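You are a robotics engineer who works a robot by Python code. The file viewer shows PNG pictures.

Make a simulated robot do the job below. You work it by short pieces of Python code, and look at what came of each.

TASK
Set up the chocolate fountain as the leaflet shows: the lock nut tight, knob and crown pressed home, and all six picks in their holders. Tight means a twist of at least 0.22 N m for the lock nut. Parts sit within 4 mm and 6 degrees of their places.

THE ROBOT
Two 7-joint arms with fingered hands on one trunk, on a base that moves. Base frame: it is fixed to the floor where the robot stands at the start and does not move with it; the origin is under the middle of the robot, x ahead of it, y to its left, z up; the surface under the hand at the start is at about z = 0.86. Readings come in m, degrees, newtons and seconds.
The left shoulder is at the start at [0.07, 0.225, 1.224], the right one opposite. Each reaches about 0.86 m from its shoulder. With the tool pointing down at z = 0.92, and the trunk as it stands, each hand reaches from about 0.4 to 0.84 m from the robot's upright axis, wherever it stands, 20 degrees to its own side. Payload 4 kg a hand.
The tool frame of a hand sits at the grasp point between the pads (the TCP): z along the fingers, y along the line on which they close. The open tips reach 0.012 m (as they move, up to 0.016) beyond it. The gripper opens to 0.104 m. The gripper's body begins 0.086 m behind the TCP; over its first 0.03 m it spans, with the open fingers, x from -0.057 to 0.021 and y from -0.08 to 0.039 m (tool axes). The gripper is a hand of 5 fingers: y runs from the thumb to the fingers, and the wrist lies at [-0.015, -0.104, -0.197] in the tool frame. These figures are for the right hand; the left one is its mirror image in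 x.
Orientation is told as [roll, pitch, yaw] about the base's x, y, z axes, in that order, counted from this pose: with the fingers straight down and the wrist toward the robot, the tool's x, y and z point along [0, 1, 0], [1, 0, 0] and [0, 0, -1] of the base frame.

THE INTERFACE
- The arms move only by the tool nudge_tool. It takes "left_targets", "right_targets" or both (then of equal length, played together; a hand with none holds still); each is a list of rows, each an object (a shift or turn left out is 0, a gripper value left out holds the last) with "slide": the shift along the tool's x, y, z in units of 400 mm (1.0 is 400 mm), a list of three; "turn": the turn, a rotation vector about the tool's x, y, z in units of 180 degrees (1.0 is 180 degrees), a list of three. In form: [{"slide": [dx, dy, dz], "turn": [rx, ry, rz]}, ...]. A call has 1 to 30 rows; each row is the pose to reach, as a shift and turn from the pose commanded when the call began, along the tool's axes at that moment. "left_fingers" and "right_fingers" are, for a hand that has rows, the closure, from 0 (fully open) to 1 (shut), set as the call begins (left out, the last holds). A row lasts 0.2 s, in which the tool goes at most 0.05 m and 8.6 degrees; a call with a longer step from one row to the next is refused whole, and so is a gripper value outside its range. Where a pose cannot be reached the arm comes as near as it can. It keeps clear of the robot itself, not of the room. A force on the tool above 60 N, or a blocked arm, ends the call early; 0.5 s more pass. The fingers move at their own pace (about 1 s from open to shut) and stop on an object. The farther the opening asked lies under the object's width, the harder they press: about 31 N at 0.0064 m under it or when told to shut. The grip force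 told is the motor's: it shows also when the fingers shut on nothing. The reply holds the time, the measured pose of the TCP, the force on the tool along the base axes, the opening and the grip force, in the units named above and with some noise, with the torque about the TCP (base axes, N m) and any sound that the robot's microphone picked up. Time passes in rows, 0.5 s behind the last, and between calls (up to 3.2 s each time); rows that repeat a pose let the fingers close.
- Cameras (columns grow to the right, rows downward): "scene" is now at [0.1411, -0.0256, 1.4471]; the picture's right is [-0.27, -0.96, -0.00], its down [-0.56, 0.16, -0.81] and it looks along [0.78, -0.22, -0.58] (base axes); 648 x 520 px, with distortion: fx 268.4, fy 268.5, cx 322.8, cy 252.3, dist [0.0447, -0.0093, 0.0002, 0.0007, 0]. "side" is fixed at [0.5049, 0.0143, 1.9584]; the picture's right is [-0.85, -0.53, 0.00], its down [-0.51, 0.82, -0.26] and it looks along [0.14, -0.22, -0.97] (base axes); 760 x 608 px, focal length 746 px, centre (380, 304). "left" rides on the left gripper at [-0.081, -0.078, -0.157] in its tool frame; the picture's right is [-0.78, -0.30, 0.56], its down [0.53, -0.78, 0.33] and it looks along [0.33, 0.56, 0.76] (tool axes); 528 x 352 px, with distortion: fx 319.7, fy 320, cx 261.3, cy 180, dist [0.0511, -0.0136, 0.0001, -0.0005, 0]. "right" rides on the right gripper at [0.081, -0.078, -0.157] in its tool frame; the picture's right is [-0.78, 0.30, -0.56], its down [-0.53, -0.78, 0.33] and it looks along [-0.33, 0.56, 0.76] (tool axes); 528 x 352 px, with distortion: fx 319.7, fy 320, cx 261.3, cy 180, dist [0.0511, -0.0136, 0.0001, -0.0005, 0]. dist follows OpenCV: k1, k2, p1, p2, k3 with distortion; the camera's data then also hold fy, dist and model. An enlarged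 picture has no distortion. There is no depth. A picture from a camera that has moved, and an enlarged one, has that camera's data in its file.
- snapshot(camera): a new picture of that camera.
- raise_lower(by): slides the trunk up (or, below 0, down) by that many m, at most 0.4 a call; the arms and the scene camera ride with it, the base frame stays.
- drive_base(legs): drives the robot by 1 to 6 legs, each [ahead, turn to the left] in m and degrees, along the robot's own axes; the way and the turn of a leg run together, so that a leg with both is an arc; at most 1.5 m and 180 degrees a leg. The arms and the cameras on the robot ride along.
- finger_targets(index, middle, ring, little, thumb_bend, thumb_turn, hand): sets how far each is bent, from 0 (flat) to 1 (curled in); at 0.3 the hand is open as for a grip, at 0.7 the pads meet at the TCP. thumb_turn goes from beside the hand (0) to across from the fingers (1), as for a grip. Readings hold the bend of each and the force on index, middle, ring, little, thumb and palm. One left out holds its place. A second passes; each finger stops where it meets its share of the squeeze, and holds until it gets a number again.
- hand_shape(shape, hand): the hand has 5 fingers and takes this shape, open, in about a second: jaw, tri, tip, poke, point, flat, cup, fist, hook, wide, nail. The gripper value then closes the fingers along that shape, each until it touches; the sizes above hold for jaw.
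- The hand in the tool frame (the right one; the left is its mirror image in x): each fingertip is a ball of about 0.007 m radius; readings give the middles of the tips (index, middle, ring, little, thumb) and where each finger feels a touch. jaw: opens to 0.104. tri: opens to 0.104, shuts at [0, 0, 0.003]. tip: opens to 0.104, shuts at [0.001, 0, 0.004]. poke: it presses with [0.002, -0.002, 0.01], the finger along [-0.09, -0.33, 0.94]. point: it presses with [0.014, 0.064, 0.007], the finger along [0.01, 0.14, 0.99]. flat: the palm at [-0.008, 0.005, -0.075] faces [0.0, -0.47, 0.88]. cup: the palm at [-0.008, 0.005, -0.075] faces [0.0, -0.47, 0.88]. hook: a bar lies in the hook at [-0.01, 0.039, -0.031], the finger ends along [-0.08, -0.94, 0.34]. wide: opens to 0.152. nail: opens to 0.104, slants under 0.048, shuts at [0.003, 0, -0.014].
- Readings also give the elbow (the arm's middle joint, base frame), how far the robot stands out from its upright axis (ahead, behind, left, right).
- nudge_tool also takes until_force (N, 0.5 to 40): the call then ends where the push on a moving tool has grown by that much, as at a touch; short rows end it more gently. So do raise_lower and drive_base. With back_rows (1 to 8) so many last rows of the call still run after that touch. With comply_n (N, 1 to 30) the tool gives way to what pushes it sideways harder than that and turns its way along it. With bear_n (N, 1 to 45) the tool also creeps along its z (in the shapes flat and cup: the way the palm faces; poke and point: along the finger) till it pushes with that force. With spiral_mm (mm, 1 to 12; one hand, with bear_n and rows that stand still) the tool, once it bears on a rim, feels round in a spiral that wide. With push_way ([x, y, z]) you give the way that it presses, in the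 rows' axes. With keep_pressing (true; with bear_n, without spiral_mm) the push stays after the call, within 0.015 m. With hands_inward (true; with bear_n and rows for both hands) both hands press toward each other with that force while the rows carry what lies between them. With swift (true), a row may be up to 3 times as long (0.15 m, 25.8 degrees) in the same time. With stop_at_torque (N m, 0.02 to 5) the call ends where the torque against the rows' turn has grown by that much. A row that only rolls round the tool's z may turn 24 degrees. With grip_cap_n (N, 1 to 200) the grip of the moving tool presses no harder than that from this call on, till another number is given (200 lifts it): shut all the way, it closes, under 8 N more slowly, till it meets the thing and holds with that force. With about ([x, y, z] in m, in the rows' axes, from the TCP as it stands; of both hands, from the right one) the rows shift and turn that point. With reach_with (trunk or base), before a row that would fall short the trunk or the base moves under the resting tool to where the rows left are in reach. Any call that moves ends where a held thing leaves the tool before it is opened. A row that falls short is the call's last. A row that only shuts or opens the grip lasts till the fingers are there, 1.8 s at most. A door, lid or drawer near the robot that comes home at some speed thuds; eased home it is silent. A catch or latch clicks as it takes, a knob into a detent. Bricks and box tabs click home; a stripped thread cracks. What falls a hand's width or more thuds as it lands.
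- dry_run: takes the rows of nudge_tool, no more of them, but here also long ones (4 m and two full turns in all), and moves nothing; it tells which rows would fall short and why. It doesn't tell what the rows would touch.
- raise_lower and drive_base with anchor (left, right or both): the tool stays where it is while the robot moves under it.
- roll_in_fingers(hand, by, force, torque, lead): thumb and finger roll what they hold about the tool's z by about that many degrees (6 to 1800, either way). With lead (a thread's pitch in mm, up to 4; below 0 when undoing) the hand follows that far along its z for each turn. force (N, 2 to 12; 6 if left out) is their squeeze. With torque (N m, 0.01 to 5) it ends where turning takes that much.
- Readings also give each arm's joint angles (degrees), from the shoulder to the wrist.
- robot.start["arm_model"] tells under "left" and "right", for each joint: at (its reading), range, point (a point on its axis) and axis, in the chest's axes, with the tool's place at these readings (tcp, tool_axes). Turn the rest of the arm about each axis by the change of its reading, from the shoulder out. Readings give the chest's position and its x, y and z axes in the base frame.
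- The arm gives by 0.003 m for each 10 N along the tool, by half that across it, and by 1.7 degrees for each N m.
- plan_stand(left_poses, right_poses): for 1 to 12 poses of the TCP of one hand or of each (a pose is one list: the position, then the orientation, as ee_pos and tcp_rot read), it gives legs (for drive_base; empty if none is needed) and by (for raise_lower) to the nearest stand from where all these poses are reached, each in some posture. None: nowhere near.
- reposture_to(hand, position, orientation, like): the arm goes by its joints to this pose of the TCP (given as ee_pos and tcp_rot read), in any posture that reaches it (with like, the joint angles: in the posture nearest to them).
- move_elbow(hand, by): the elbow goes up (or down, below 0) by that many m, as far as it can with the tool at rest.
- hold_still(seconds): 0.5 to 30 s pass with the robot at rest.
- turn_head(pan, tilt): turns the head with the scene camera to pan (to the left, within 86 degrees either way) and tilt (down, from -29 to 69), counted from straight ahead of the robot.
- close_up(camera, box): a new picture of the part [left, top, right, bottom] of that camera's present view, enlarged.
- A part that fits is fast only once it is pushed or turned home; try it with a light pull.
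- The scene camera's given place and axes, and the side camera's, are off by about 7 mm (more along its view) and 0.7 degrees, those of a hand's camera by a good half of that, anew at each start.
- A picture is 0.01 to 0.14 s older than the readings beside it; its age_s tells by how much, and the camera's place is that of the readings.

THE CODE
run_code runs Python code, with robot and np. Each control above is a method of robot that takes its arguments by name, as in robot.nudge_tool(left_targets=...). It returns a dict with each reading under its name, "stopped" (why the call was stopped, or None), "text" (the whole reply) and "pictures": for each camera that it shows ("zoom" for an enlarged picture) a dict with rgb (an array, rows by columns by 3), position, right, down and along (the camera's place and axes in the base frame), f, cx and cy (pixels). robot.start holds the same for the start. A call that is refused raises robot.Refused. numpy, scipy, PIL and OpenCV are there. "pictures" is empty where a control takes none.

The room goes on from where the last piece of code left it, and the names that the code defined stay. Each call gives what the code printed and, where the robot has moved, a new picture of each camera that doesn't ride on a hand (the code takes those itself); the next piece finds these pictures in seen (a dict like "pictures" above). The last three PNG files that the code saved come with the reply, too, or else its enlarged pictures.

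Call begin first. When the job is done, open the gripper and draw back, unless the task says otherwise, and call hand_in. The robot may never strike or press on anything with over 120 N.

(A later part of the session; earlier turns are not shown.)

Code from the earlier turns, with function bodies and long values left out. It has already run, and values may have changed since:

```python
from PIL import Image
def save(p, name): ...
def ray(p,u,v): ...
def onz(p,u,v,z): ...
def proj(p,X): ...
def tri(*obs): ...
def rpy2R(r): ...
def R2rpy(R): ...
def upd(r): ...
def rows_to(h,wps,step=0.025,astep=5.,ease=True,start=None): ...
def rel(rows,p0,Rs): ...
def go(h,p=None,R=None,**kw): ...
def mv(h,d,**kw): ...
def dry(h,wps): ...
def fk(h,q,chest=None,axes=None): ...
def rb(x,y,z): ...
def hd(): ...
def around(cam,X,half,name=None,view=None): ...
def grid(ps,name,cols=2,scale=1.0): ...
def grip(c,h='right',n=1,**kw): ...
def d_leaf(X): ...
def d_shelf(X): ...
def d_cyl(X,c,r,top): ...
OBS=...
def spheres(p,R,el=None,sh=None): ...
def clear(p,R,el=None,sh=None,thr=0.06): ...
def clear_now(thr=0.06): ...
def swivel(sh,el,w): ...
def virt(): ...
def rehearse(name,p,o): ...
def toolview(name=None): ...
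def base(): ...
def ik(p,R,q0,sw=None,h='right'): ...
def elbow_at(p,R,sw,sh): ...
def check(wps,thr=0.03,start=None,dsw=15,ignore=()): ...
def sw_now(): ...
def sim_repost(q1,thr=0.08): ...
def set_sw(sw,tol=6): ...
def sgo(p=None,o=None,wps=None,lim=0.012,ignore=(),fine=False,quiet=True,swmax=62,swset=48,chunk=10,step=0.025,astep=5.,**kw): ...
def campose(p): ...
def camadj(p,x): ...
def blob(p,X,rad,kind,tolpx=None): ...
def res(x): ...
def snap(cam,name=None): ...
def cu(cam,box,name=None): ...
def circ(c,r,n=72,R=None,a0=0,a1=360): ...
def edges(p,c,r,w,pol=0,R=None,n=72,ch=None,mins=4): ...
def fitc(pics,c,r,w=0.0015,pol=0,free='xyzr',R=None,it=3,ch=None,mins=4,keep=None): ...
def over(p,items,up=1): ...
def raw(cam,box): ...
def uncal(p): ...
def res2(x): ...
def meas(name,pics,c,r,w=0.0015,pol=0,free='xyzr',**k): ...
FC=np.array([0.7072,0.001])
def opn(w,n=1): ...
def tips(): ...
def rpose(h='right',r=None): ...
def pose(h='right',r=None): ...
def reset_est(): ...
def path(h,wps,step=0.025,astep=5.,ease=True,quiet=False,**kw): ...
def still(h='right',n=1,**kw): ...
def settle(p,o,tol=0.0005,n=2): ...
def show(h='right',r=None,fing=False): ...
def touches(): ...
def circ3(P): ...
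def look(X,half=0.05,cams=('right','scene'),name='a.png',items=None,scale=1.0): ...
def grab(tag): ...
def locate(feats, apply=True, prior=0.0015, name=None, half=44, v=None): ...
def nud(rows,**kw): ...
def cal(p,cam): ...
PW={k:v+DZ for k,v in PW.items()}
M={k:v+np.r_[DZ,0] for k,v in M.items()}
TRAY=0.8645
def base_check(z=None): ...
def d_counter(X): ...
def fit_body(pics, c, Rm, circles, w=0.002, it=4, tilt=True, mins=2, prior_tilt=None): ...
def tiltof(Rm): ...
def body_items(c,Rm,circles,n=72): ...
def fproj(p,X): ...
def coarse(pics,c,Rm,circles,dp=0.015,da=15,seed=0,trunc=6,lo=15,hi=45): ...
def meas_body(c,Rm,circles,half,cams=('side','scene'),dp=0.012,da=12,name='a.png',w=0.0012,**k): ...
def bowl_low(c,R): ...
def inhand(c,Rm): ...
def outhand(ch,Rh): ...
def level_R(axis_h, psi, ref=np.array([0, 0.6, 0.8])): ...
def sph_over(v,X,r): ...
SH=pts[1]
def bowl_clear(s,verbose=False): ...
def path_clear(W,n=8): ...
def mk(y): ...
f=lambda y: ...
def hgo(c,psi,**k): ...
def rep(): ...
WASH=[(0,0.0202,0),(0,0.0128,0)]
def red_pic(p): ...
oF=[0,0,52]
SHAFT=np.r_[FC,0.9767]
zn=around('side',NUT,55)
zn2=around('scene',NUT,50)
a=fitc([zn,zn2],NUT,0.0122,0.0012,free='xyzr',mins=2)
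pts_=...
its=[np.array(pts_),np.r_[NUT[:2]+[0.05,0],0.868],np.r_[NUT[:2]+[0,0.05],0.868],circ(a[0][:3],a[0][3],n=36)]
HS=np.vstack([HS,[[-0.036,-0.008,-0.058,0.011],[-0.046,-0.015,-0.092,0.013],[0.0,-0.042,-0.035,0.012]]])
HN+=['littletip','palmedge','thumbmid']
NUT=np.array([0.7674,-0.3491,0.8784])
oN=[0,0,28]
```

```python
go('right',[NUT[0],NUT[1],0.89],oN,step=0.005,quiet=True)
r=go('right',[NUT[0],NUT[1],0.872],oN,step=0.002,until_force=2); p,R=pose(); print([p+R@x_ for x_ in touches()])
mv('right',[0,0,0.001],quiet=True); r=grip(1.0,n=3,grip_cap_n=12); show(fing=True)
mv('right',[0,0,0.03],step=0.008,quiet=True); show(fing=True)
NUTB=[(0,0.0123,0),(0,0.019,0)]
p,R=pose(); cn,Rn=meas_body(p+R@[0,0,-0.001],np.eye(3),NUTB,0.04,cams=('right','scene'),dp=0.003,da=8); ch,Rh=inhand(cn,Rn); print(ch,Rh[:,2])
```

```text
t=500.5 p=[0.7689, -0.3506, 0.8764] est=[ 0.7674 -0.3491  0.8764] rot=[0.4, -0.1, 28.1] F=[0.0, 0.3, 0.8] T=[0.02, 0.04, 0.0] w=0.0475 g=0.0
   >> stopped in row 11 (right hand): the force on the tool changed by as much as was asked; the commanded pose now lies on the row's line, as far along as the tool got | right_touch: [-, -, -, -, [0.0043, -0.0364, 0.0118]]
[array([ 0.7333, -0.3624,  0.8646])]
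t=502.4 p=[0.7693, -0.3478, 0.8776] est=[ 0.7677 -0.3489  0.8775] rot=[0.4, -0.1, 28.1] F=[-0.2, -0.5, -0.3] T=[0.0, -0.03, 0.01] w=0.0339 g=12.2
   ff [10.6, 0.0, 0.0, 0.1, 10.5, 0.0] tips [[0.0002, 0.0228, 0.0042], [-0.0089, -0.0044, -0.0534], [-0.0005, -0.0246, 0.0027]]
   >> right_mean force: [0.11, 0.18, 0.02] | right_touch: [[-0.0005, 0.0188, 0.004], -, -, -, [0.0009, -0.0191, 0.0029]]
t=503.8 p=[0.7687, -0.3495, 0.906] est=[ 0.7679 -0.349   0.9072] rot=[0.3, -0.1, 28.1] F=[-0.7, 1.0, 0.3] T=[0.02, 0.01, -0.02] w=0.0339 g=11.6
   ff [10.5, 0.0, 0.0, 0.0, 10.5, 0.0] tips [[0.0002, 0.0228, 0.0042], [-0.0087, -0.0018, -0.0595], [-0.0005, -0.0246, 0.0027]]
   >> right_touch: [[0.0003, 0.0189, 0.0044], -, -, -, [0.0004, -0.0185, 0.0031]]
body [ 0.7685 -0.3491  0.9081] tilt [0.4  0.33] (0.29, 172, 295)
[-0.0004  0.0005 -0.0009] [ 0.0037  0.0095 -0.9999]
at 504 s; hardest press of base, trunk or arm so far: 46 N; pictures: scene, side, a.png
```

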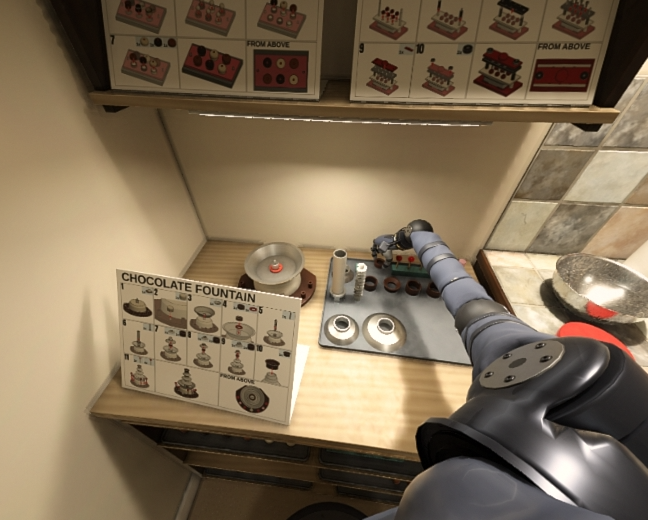

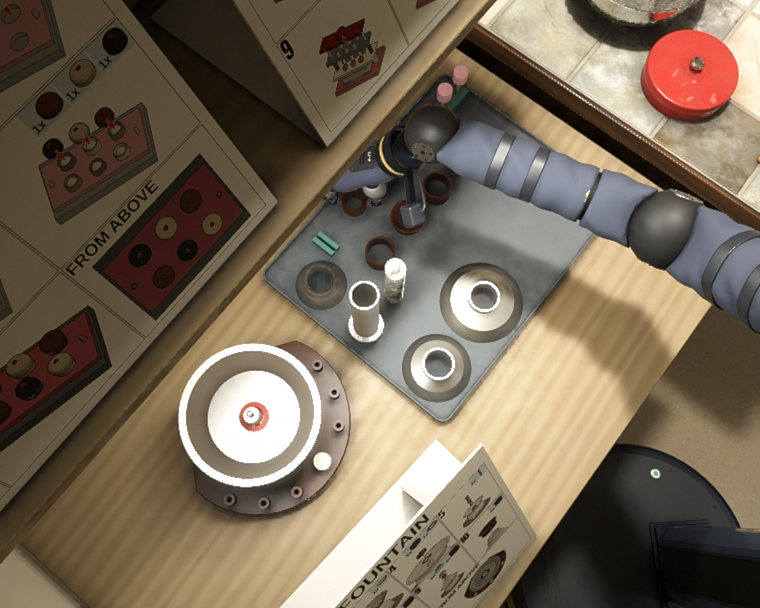

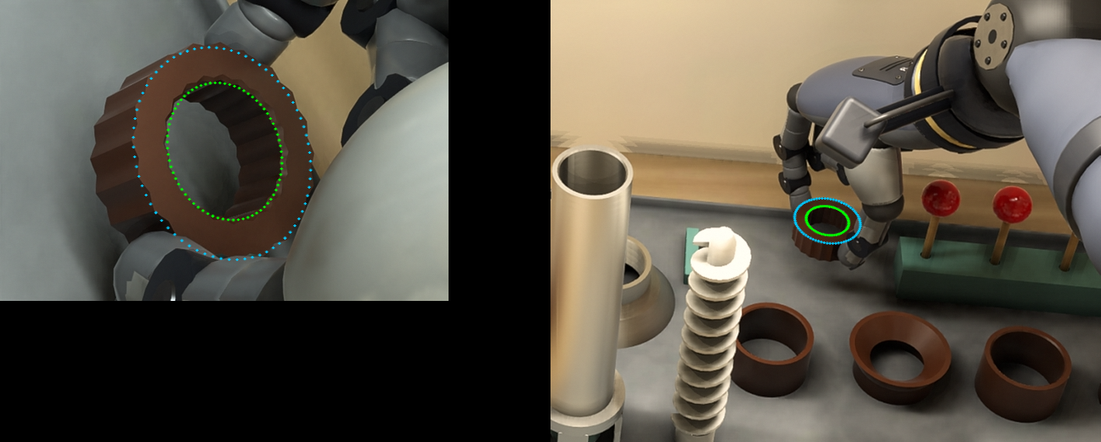

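```python
oF=[0,0,55]
sgo([NUT[0],NUT[1],0.97],oN,lim=0.005,step=0.015)
sgo(wps=[([0.70,-0.38,1.10],[0,0,32]),([0.67,-0.07,1.10],[0,0,50]),([FC[0],FC[1],1.04],oF),([FC[0],FC[1],1.0],oF)],ignore=('housing','bowlF'),step=0.02); rep()
go('right',[FC[0],FC[1],0.981],oF,step=0.005,quiet=True); show(fing=True)
def rel_to_shaft(c0,circles,half=62,name='a.png',tilt=True):
    z=around('right',(np.r_[FC,0.96]+c0)/2,half); o1=fit_body([z],c0,np.eye(3),circles,w=0.0015,tilt=tilt,prior_tilt=20)
    s1=fitc([z],SHAFT,0.0024,0.0015,free='xy',mins=2); w1=fitc([z],np.r_[0.7066,0.0006,0.9442],0.0202,0.0015,free='xy',mins=2)
    print('part',o1[0],tiltof(o1[1]),o1[2:],'shaft',s1,'washer',w1)
    sc_=around('scene',c0,46); o2=fit_body([sc_],o1[0],np.eye(3),circles,w=0.001,tilt=False)
    grid([over(z,body_items(o1[0],o1[1],circles)+[circ(s1[0][:3],0.0024,n=16),circ(w1[0][:3],0.0202,n=36)]),over(sc_,body_items(np.r_[FC,o1[0][2]],np.eye(3),circles,n=24))],name)
    return o1,s1,w1
o1,s1,w1=rel_to_shaft(outhand(ch,Rh)[0],NUTB)
```

```text
35 [47.0, 24.9, -23.2, 61.5, 43.1, -65.2, -14.6] [0.4214, -0.2874, 1.1517] [10.4, 0.0, 0.1, 0.0, 10.3, 0.0] [0.0, -0.4, -0.9] {}
t=517.5 p=[0.7084, 0.0008, 0.9792] est=[0.7074 0.001  0.9807] rot=[-0.1, -0.1, 55.0] F=[0.3, -0.2, 0.1] T=[0.03, 0.0, 0.0] w=0.0339 g=12.3
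   ff [10.4, 0.0, 0.1, 0.0, 10.4, 0.0] tips [[0.0002, 0.0228, 0.0042], [-0.0087, -0.0018, -0.0595], [-0.0005, -0.0246, 0.0027]]
   >> right_touch: [[0.0004, 0.0197, 0.004], -, -, -, [0.0008, -0.0187, 0.0029]]
part [0.7084 0.0015 0.981 ] [-1.28  0.42] (0.2, 114, 153) shaft (array([0.7076, 0.0004, 0.9767, 0.0024]), 0.16, 64) washer (array([ 0.7069, -0.0003,  0.9442,  0.0202]), 0.04, 38)
at 518 s; hardest press of base, trunk or arm so far: 46 N; pictures: scene, side, a.png
```

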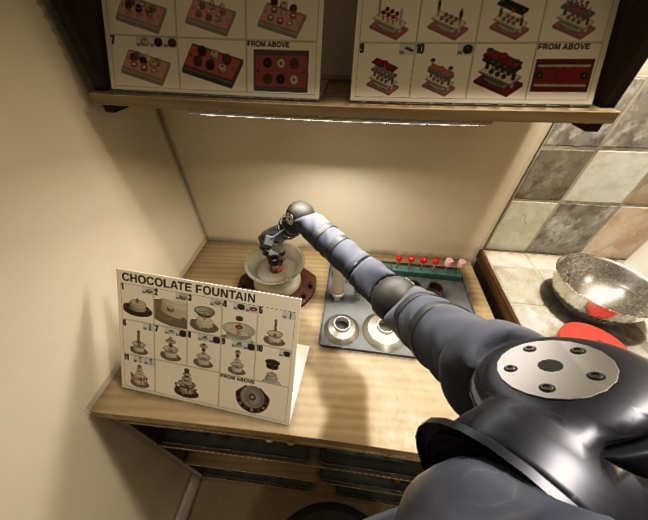

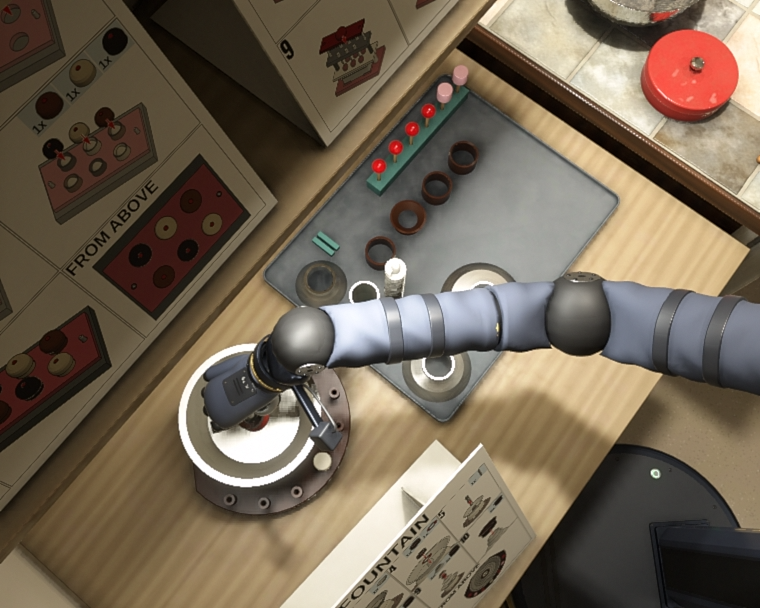

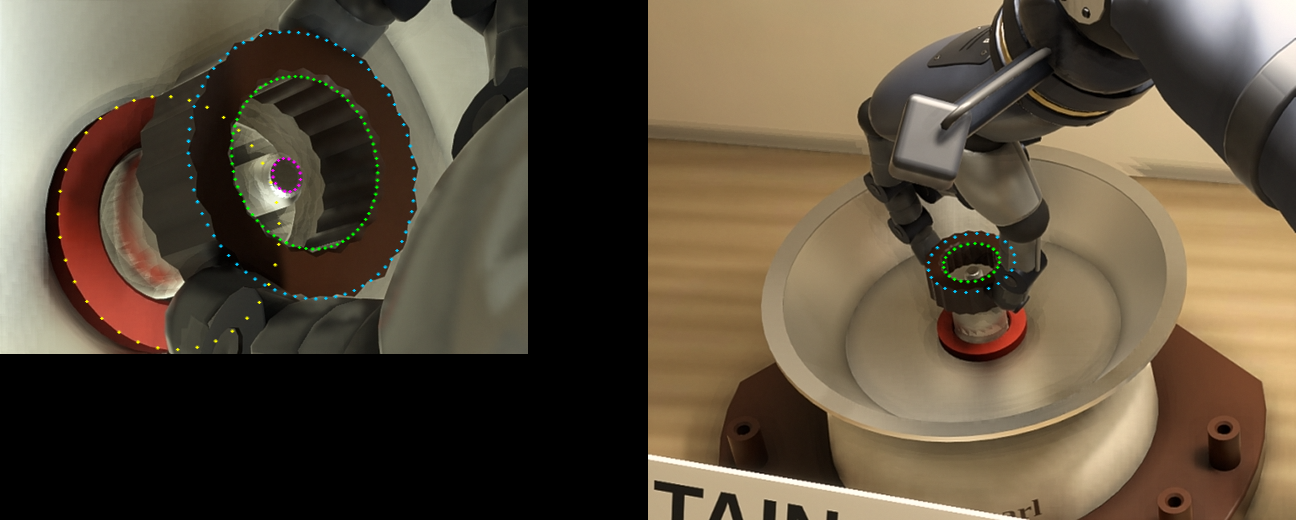

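```python
d=s1[0][:2]-o1[0][:2]; mv('right',[d[0]*0.9,d[1]*0.9,-0.002],quiet=True)
r=mv('right',[0,0,-0.024],step=0.002,until_force=3); still(n=2); show(fing=True)
o1,s1,w1=rel_to_shaft(outhand(ch,Rh)[0],NUTB)
```

```text
t=521.2 p=[0.7063, -0.0001, 0.962] est=[0.7066 0.     0.962 ] rot=[-0.1, -0.2, 54.9] F=[0.5, -0.2, 0.2] T=[0.04, -0.03, 0.0] w=0.0331 g=11.7
   >> stopped in row 14 (right hand): the force on the tool changed by as much as was asked; the commanded pose now lies on the row's line, as far along as the tool got | right_touch: [[-0.0005, 0.0189, 0.0039], -, -, -, [0.001, -0.0195, 0.0027]]
t=521.7 p=[0.7064, 0.0, 0.962] est=[0.7066 0.     0.962 ] rot=[-0.1, -0.1, 54.9] F=[0.4, 0.4, 1.4] T=[0.04, -0.04, 0.04] w=0.0331 g=12.5
   ff [10.9, 0.0, 0.0, 0.2, 10.7, 0.0] tips [[0.0003, 0.0247, 0.0046], [-0.0087, -0.0018, -0.0595], [-0.0005, -0.0246, 0.0027]]
   >> right_mean force: [0.34, 0.3, 0.9] | right_touch: [[-0.0008, 0.019, 0.0036], -, -, -, [0.0013, -0.0184, 0.0025]]
part [0.7082 0.0007 0.9624] [-1.12  1.23] (0.25, 106, 153) shaft (array([0.7063, 0.0007, 0.9767, 0.0024]), 0.27, 47) washer (array([ 0.7059, -0.0002,  0.9442,  0.0202]), 0.09, 34)
at 522 s; hardest press of base, trunk or arm so far: 46 N; pictures: scene, side, a.png
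```

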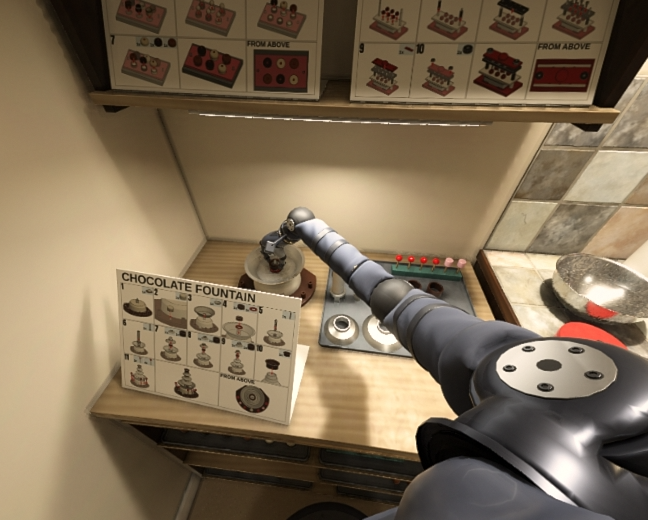

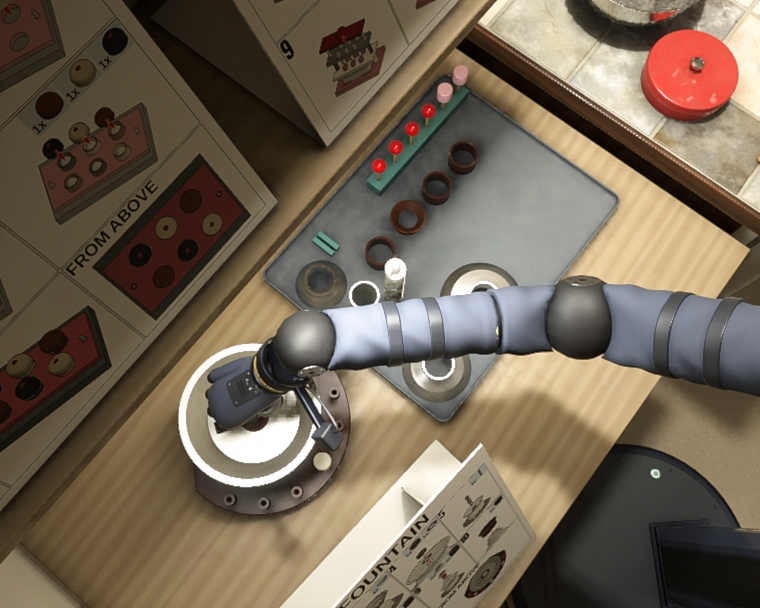

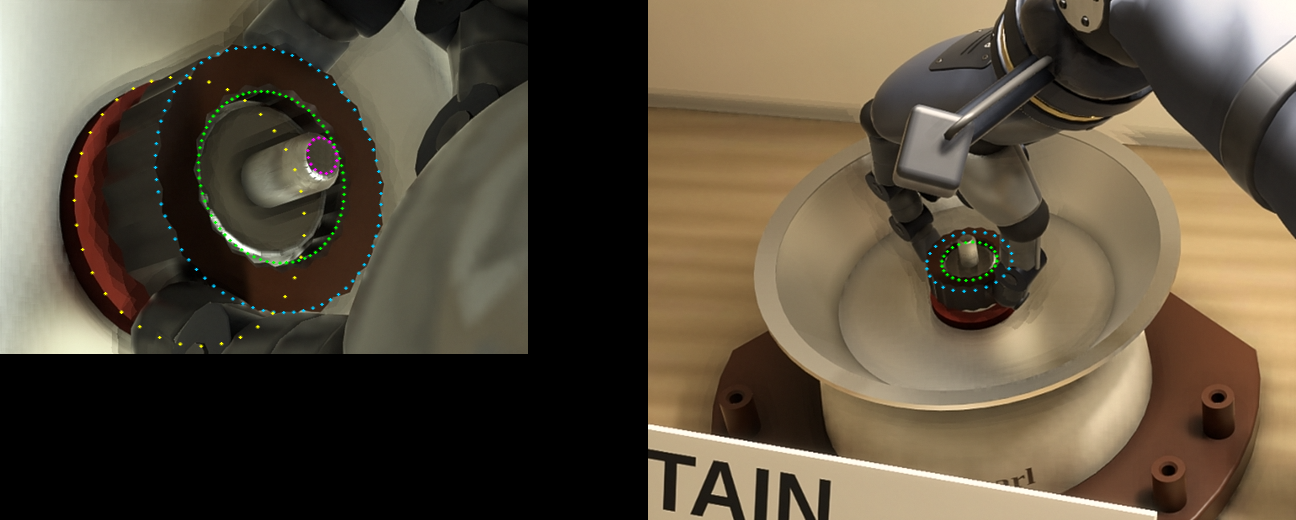

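```python
def nut_height(name='a.png'):
    L=look(np.r_[FC,0.955],half=0.035,cams=('right','scene'),name=None); out=[]
    for cam,pic in L.items():
        if cam=='right':
            s1=fitc([pic],SHAFT,0.0024,0.002,free='xy',mins=2); c=s1[0][:2] if s1[2]>40 else FC
        else: c=FC
        best=max((fitc([pic],np.r_[c,z_],0.019,0.001,free='z',mins=1.5) for z_ in np.arange(0.956,0.966,0.001)),key=lambda a:a[2]); out.append(over(pic,[circ(best[0][:3],0.019,n=36),circ(np.r_[c,0.9442],0.0202,n=36)])); print(cam,'nut top',best[0][2].round(4),best[1:])
    grid(out,name)
nut_height('b.png')
r=upd(robot.roll_in_fingers(hand='right',by=180,force=6,torque=0.12,lead=2.5)); reset_est(); show(fing=True); print([l for l in r['text'].split('\n') if 'roll' in l.lower()])
nut_height()
```

```text
right nut top 0.9652 (0.22, 54)
scene nut top 0.9651 (0.24, 47)
t=534.5 p=[0.7078, -0.0016, 0.9601] est=[ 0.7078 -0.0016  0.9601] rot=[-0.1, -0.1, 54.9] F=[1.0, -0.5, -0.7] T=[0.04, 0.02, 0.01] w=0.0363 g=0.0
   ff [0.1, 0.0, 0.0, 0.0, 0.1, 0.1] tips [[0.0085, 0.0275, 0.0049], [-0.0091, -0.0028, -0.051], [-0.0094, -0.0253, 0.003]]
   >> fingers rolled: 181.0 | strokes: 6
['fingers rolled: 181.0']
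right nut top 0.9639 (0.22, 52)
scene nut top 0.9637 (0.27, 49)
at 534 s; hardest press of base, trunk or arm so far: 46 N; pictures: scene, side, b.png, a.png
```

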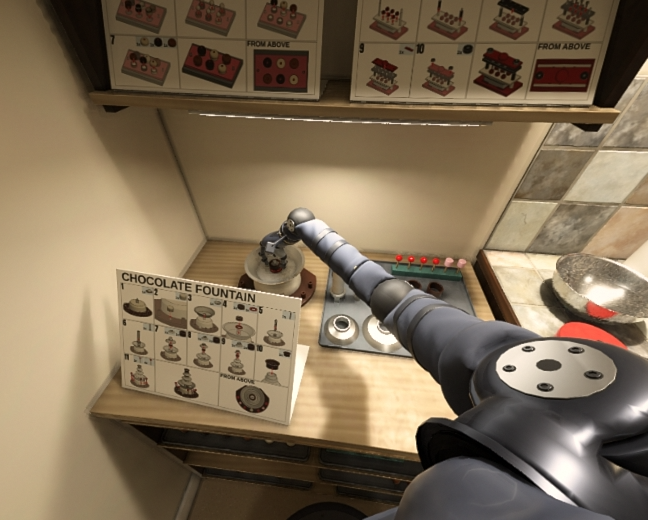

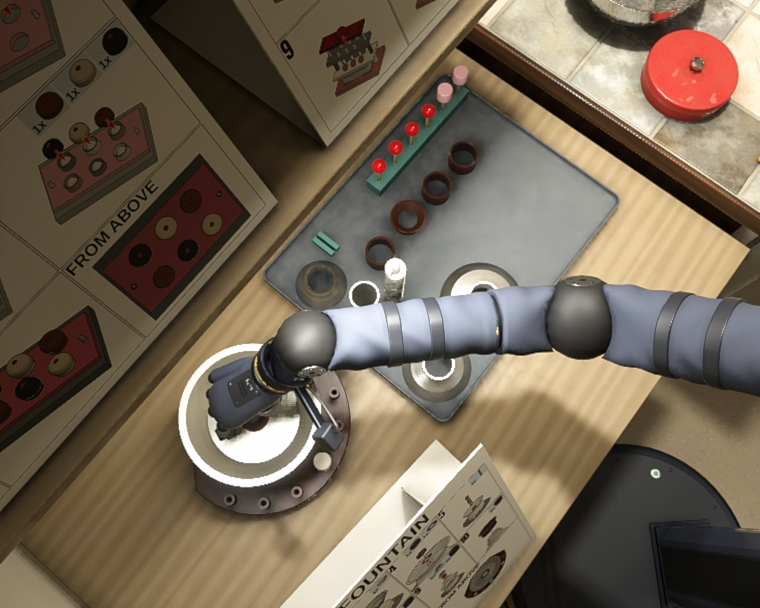

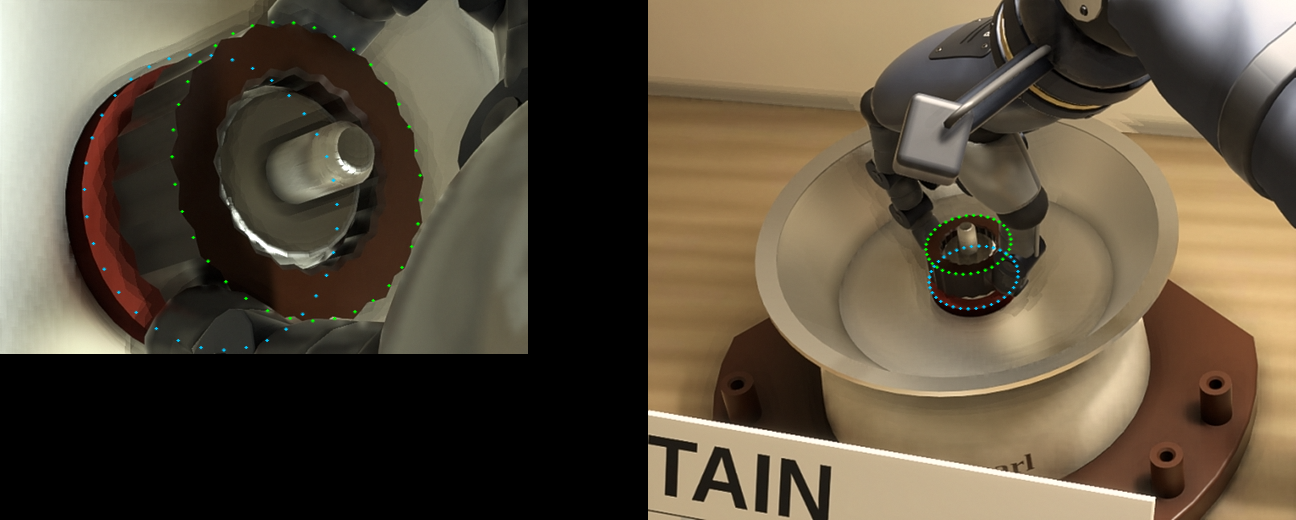

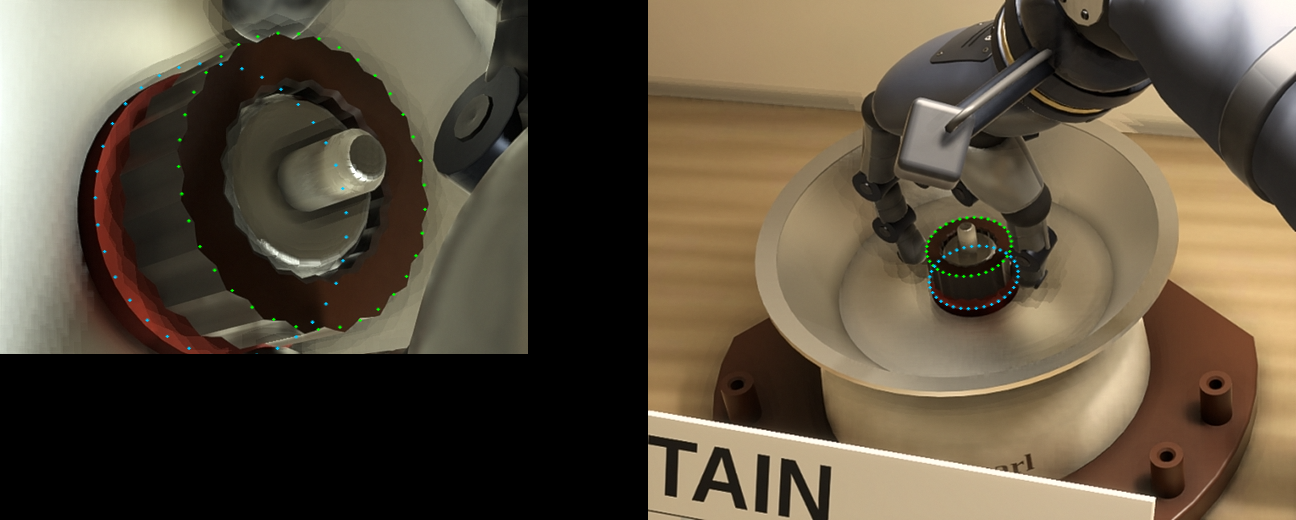

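```python
r=upd(robot.roll_in_fingers(hand='right',by=720,force=7,torque=0.12,lead=2.8)); reset_est(); show(fing=True)
nut_height(); base_check();
```

```text
t=566.8 p=[0.7073, -0.0002, 0.9565] est=[ 0.7073 -0.0002  0.9565] rot=[0.0, -0.1, 54.9] F=[0.1, 0.7, 0.3] T=[0.01, -0.01, -0.01] w=0.041 g=0.0
   ff [0.0, 0.1, 0.0, 0.0, 0.0, 0.0] tips [[-0.0003, 0.0282, 0.0042], [-0.009, -0.0042, -0.0508], [-0.0005, -0.028, 0.0033]]
   >> fingers rolled: 636.0 | strokes: 15 | stopped: the twist at the wrist rose to the torque asked for | right_mean force: [-0.5, -0.41, -0.02]
right nut top 0.9596 (0.19, 49)
scene nut top 0.9593 (0.27, 41)
{'R3': [-3.5, 0.5, 18], 'R2': [-0.1, 0.1, 62], 'R1': [-0.1, -0.1, 47], 'L1': [-0.1, -0.0, 72], 'L2': [-0.0, -0.0, 72], 'L3': [-0.1, -0.0, 72]}
at 567 s; hardest press of base, trunk or arm so far: 46 N; pictures: scene, side, a.png
```

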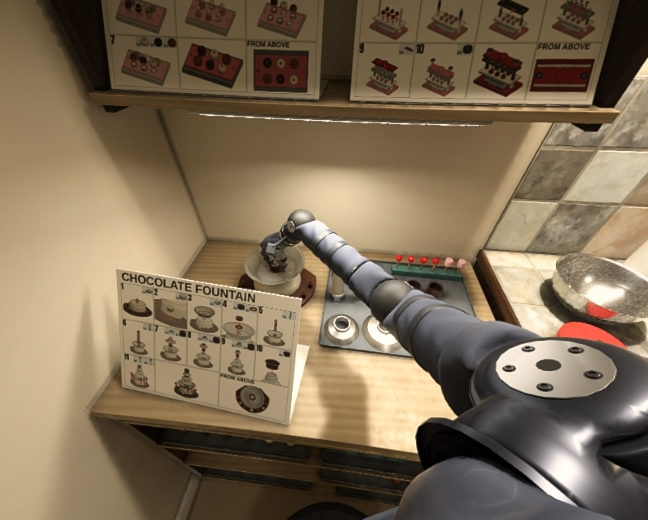

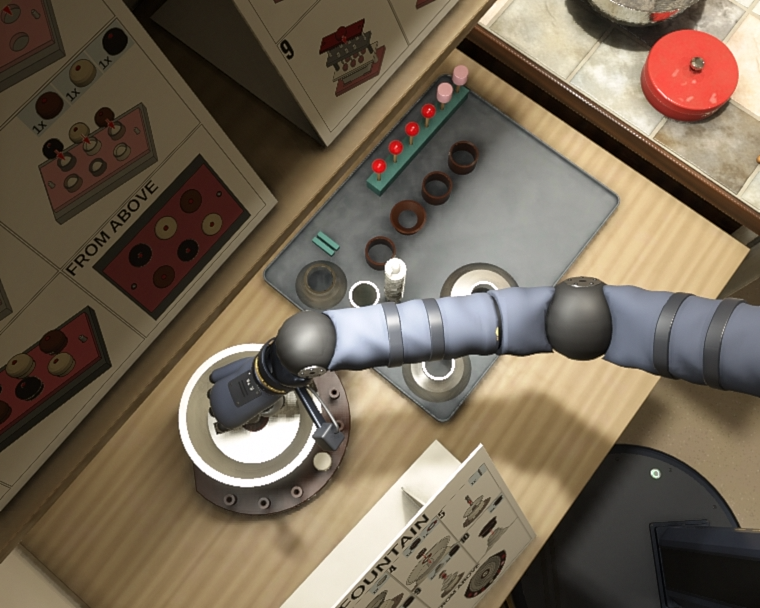

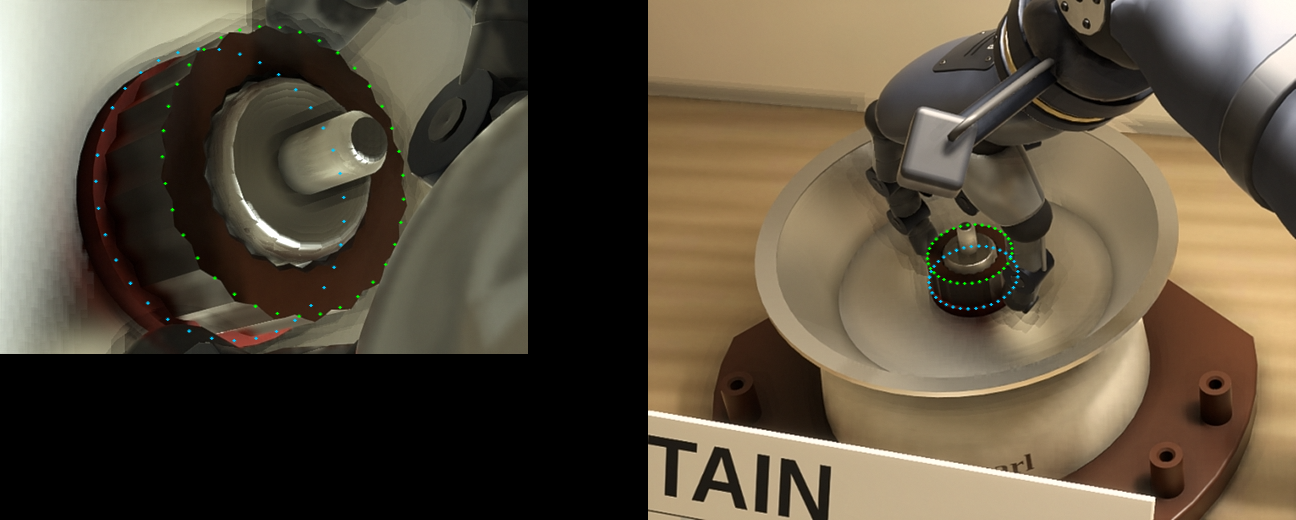

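```python
opn(0.047)
sgo([FC[0],FC[1],0.958],[0,0,72],ignore=('housing','bowlF'),astep=4); locate([(SHAFT,0.0024,0)],prior=0.001); go('right',[FC[0],FC[1],0.9572],[0,0,72],quiet=True)
def tz(n=6):
    T=[]
    for i in range(n): r=upd(robot.hold_still(seconds=0.5)); T.append(r['right_ft_torque'])
    return np.mean(T,0)
T0=tz(); print('zero',T0)
grip(1.0,n=3,grip_cap_n=25); show(fing=True); print('gripped',tz())
def twist(deg,**k):
    n=max(1,int(np.ceil(abs(deg)/1.0))); return nud([{'turn':[0,0,deg*(i+1)/n/180]} for i in range(n)],**k)
for i in range(10):
    r=twist(2.5); T=tz(3)-T0; print(r['right_tcp_rot'],T.round(3),r['right_wrist_force'],r['right_finger forces'][0],[l for l in r['text'].split('\n') if 'heard' in l])
    if abs(T[2])>0.25: break
```

```text
feat [ 0.0001 -0.0001  0.    ] (0.16, 46)
  shift [-0.0001  0.0001 -0.    ]
zero [-0.005  -0.0033 -0.0067]
t=574.1 p=[0.7094, -0.0001, 0.955] est=[0.7072 0.001  0.9571] rot=[0.3, 0.0, 72.0] F=[2.6, -0.6, 0.1] T=[0.07, -0.06, -0.01] w=0.0315 g=25.2
   ff [23.8, 0.0, 0.0, 0.0, 23.5, 0.0] tips [[0.0041, 0.0229, 0.004], [-0.009, -0.0038, -0.0559], [-0.0017, -0.0226, 0.0019]]
   >> right_mean force: [1.11, -0.08, -0.01] | right_touch: [[0.0032, 0.019, 0.0043], -, -, -, [-0.0003, -0.0174, 0.0028]]
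gripped [ 0.0217 -0.02    0.09  ]
[0.1, 0.1, 70.2] [-0.005 -0.003  0.187] [1.1, -0.1, -0.2] 22.0 []
[0.3, 0.2, 67.6] [-0.012  0.01   0.117] [-2.0, 1.1, 0.2] 22.9 []
[0.2, 0.1, 64.8] [0.035 0.03  0.153] [-2.1, 2.3, -0.5] 24.4 []
[0.4, 0.2, 62.3] [0.018 0.013 0.187] [-3.4, 2.2, -0.2] 24.7 []
[0.4, -0.1, 60.2] [-0.012  0.037  0.297] [-2.8, 1.8, 0.4] 24.0 []
at 589 s; hardest press of base, trunk or arm so far: 46 N; pictures: scene, side, 727_zoom.png
```

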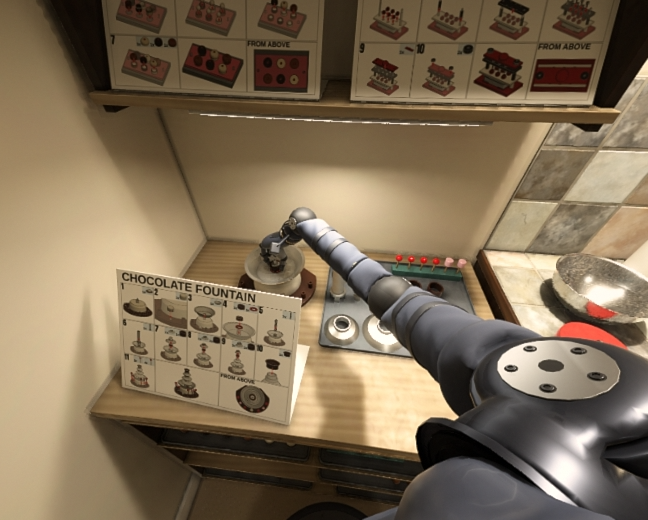

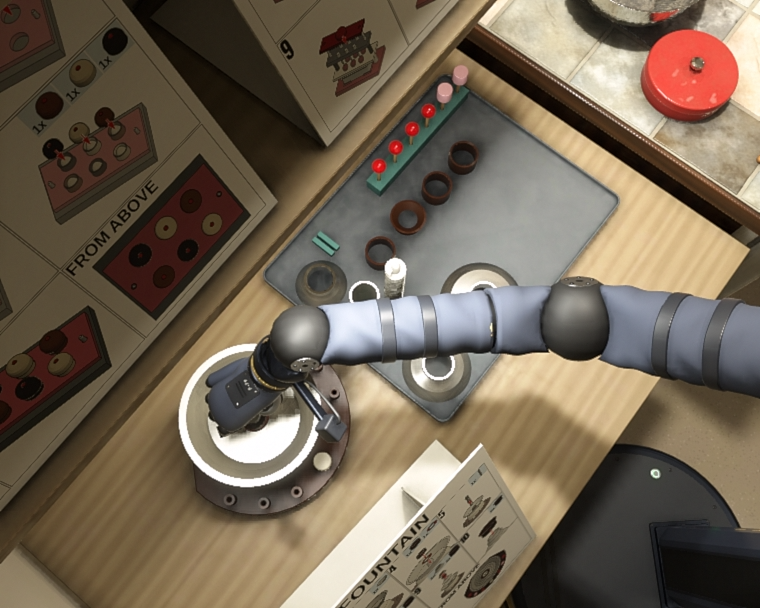

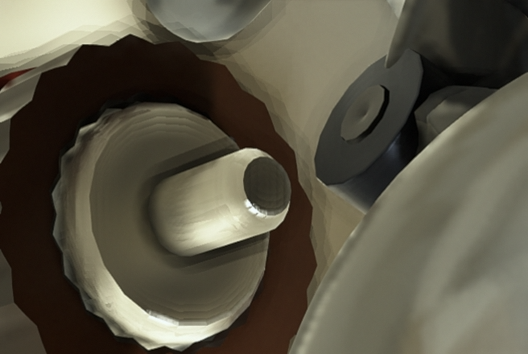

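```python
def nut_angle():
    z=around('scene',np.r_[FC,0.957],46); zr=around('right',np.r_[FC,0.957],60); out=[]
    s1=fitc([zr],SHAFT,0.0024,0.002,free='xy',mins=2); c=np.r_[s1[0][:2],0.9594]
    e,ok=edges(zr,c,0.0188,0.0012,0,n=720,mins=1.5); P=np.array([onz(zr,*q,0.9594) for q in e])-c; a=np.arctan2(P[:,1],P[:,0]); rr=np.hypot(P[:,0],P[:,1]); rr=rr-np.median(rr); rr=np.clip(rr,-0.0007,0.0007)
    am={n:(rr*np.exp(1j*n*a)).mean() for n in range(16,26)}; n=max(am,key=lambda k:abs(am[k]))
    return n,round(float(np.degrees(np.angle(am[n]))/n),2),round(abs(am[n])*1000,3),zr
print(tz(8)-T0, nut_angle()[:3])
r=twist(1.2); print(r['right_tcp_rot'],tz(8)-T0,r['right_wrist_force'],[l for l in r['text'].split('\n') if 'heard' in l]); n_=nut_angle(); print(n_[:3]); save(n_[3],'a.png')
base_check(); show(fing=True)
```

```text
[0.0013 0.0196 0.2979] (20, 8.83, np.float64(0.1))
[0.3, 0.2, 59.0] [0.0038 0.0183 0.2592] [-2.2, 0.0, 0.9] []
(20, 8.87, np.float64(0.106))
{'R3': [-0.1, 0.3, 23], 'R2': [-0.2, 0.1, 64], 'R1': [0.0, -0.2, 32], 'L1': [-0.1, 0.0, 72], 'L2': [-0.0, -0.0, 72], 'L3': [-0.1, 0.0, 72]}
t=598.0 p=[0.7068, 0.0006, 0.9546] est=[0.7071 0.0009 0.9567] rot=[0.3, 0.2, 59.0] F=[-3.4, -0.5, -0.2] T=[-0.02, -0.03, 0.24] w=0.0292 g=25.1
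   ff [23.4, 0.0, 0.0, 0.0, 24.7, 0.0] tips [[0.0001, 0.0224, 0.0037], [-0.0086, -0.0024, -0.0587], [0.0001, -0.0247, 0.0027]]
   >> right_mean force: [-2.85, 0.01, 0.01] | right_touch: [[0.0, 0.019, 0.004], -, -, -, [0.001, -0.0191, 0.0029]]
at 598 s; hardest press of base, trunk or arm so far: 46 N; pictures: scene, side, a.png
```

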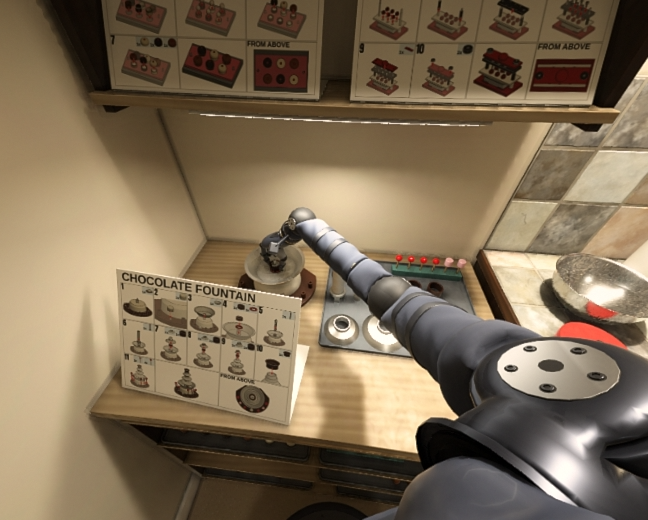

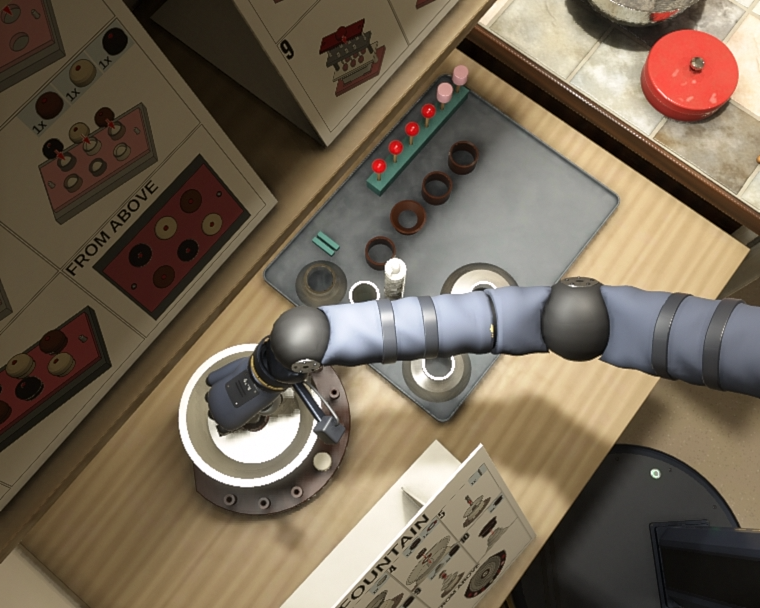

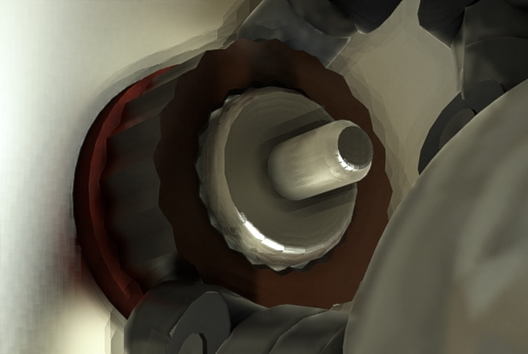

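```python
for i in range(8):
    r=twist(1.2); T=tz(4)-T0; n_=nut_angle(); print(r['right_tcp_rot'],T.round(3),r['right_wrist_force'],n_[:3],[l for l in r['text'].split('\n') if 'heard' in l],r['right_fingertips'][0][0],r['right_fingertips'][4][0])
    if T[2]>0.335: break
save(n_[3],'a.png'); base_check();
```

```text
[0.4, 0.0, 57.5] [ 0.005 -0.017  0.329] [-0.7, 0.2, -1.4] (20, -8.64, np.float64(0.105)) [] 0.0011 -0.0002
[0.3, 0.1, 56.7] [0.032 0.003 0.339] [0.0, -0.9, 0.1] (20, 8.43, np.float64(0.113)) [] 0.0011 -0.0002
{'R3': [-1.2, -0.4, 18], 'R2': [-0.2, 0.1, 59], 'R1': [-0.1, -0.1, 38], 'L1': [-0.0, 0.0, 72], 'L2': [-0.0, -0.0, 72], 'L3': [-0.1, 0.0, 72]}
at 604 s; hardest press of base, trunk or arm so far: 46 N; pictures: scene, side, a.png
```

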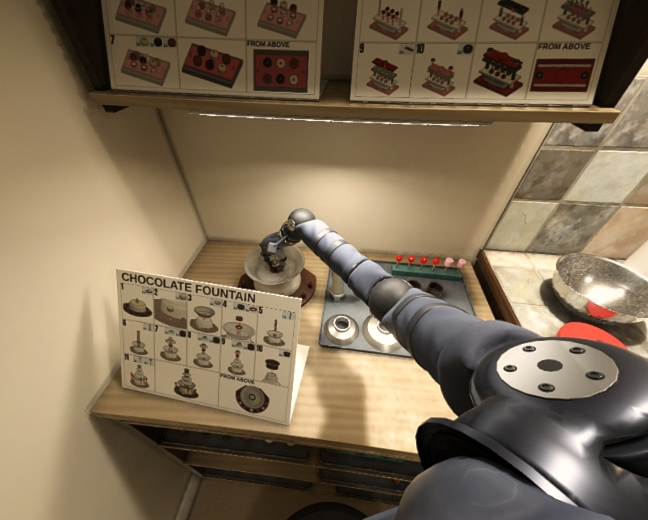

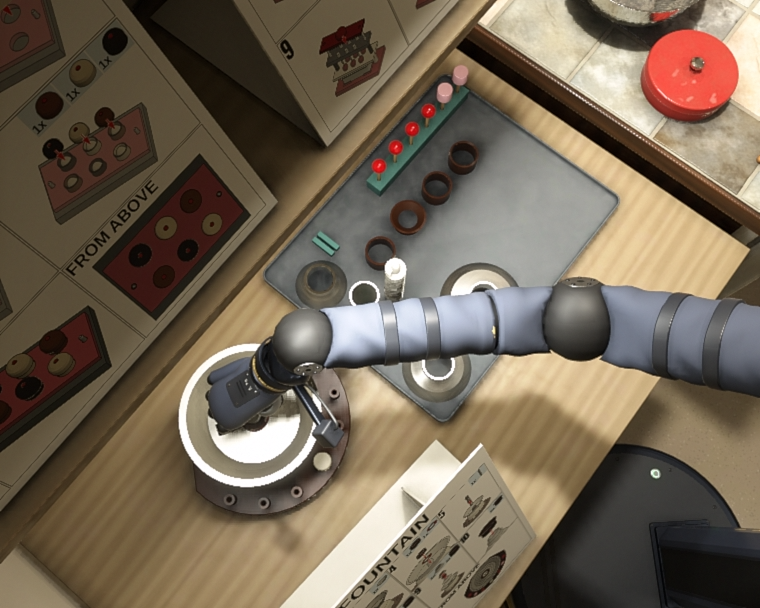

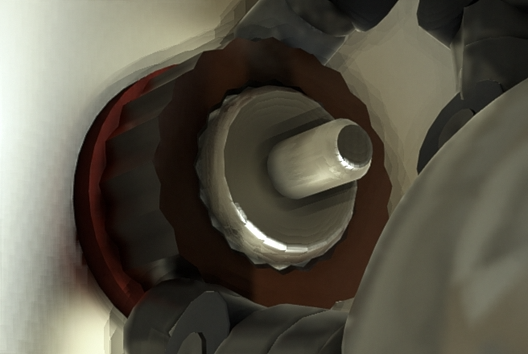

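```python
opn(0.05,n=2); show(); r=mv('right',[0,0,0.04],step=0.008,until_force=3,quiet=True)
sgo(wps=[([0.69,-0.03,1.08],[0,0,52]),([0.64,-0.30,1.12],[15,0,25]),([0.62,-0.44,1.08],[40,0,0])],ignore=('housing','bowlF')); rep()
base_check()
AUG=np.array([0.6436,-0.2611]); 
a1=around('scene',np.r_[AUG,0.895],46); a2=around('side',np.r_[AUG,0.95],54); a3=around('scene',np.r_[AUG,1.0],46)
its=[circ(np.r_[AUG,TRAY],0.009,n=24),circ(np.r_[AUG,TRAY+0.018],0.009,n=24),circ(np.r_[AUG,1.0185],0.0055,n=24),circ(np.r_[AUG,1.005],0.014,n=24),circ([0.6522,-0.1977,TRAY],0.026,n=36),circ([0.6522,-0.1977,TRAY+0.034],0.026,n=36)]
grid([over(a1,its),over(a3,its)],'a.png'); Image.fromarray(over(a2,its)).save('b.png')
```

```text
t=605.1 p=[0.7074, 0.0003, 0.956] est=[0.707  0.0009 0.9566] rot=[0.4, 0.0, 56.1] F=[0.7, 1.0, 0.5] T=[-0.02, -0.01, 0.03] w=0.0503 g=0.2
   >> right_mean force: [0.1, -0.31, -0.43]
27 [-10.1, 35.7, 60.1, 95.0, 69.8, -82.9, 8.8] [0.24, -0.5069, 1.0875] [0.0, 0.0, 0.1, 0.1, 0.0, 0.0] [-0.5, 0.0, 0.0] {}
{'R3': [-0.2, 0.0, 72], 'R2': [-0.1, 0.0, 72], 'R1': [-0.1, 0.1, 72], 'L1': [-0.1, 0.0, 72], 'L2': [-0.0, -0.0, 72], 'L3': [-0.1, 0.0, 72]}
at 616 s; hardest press of base, trunk or arm so far: 46 N; pictures: scene, side, a.png, b.png
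```

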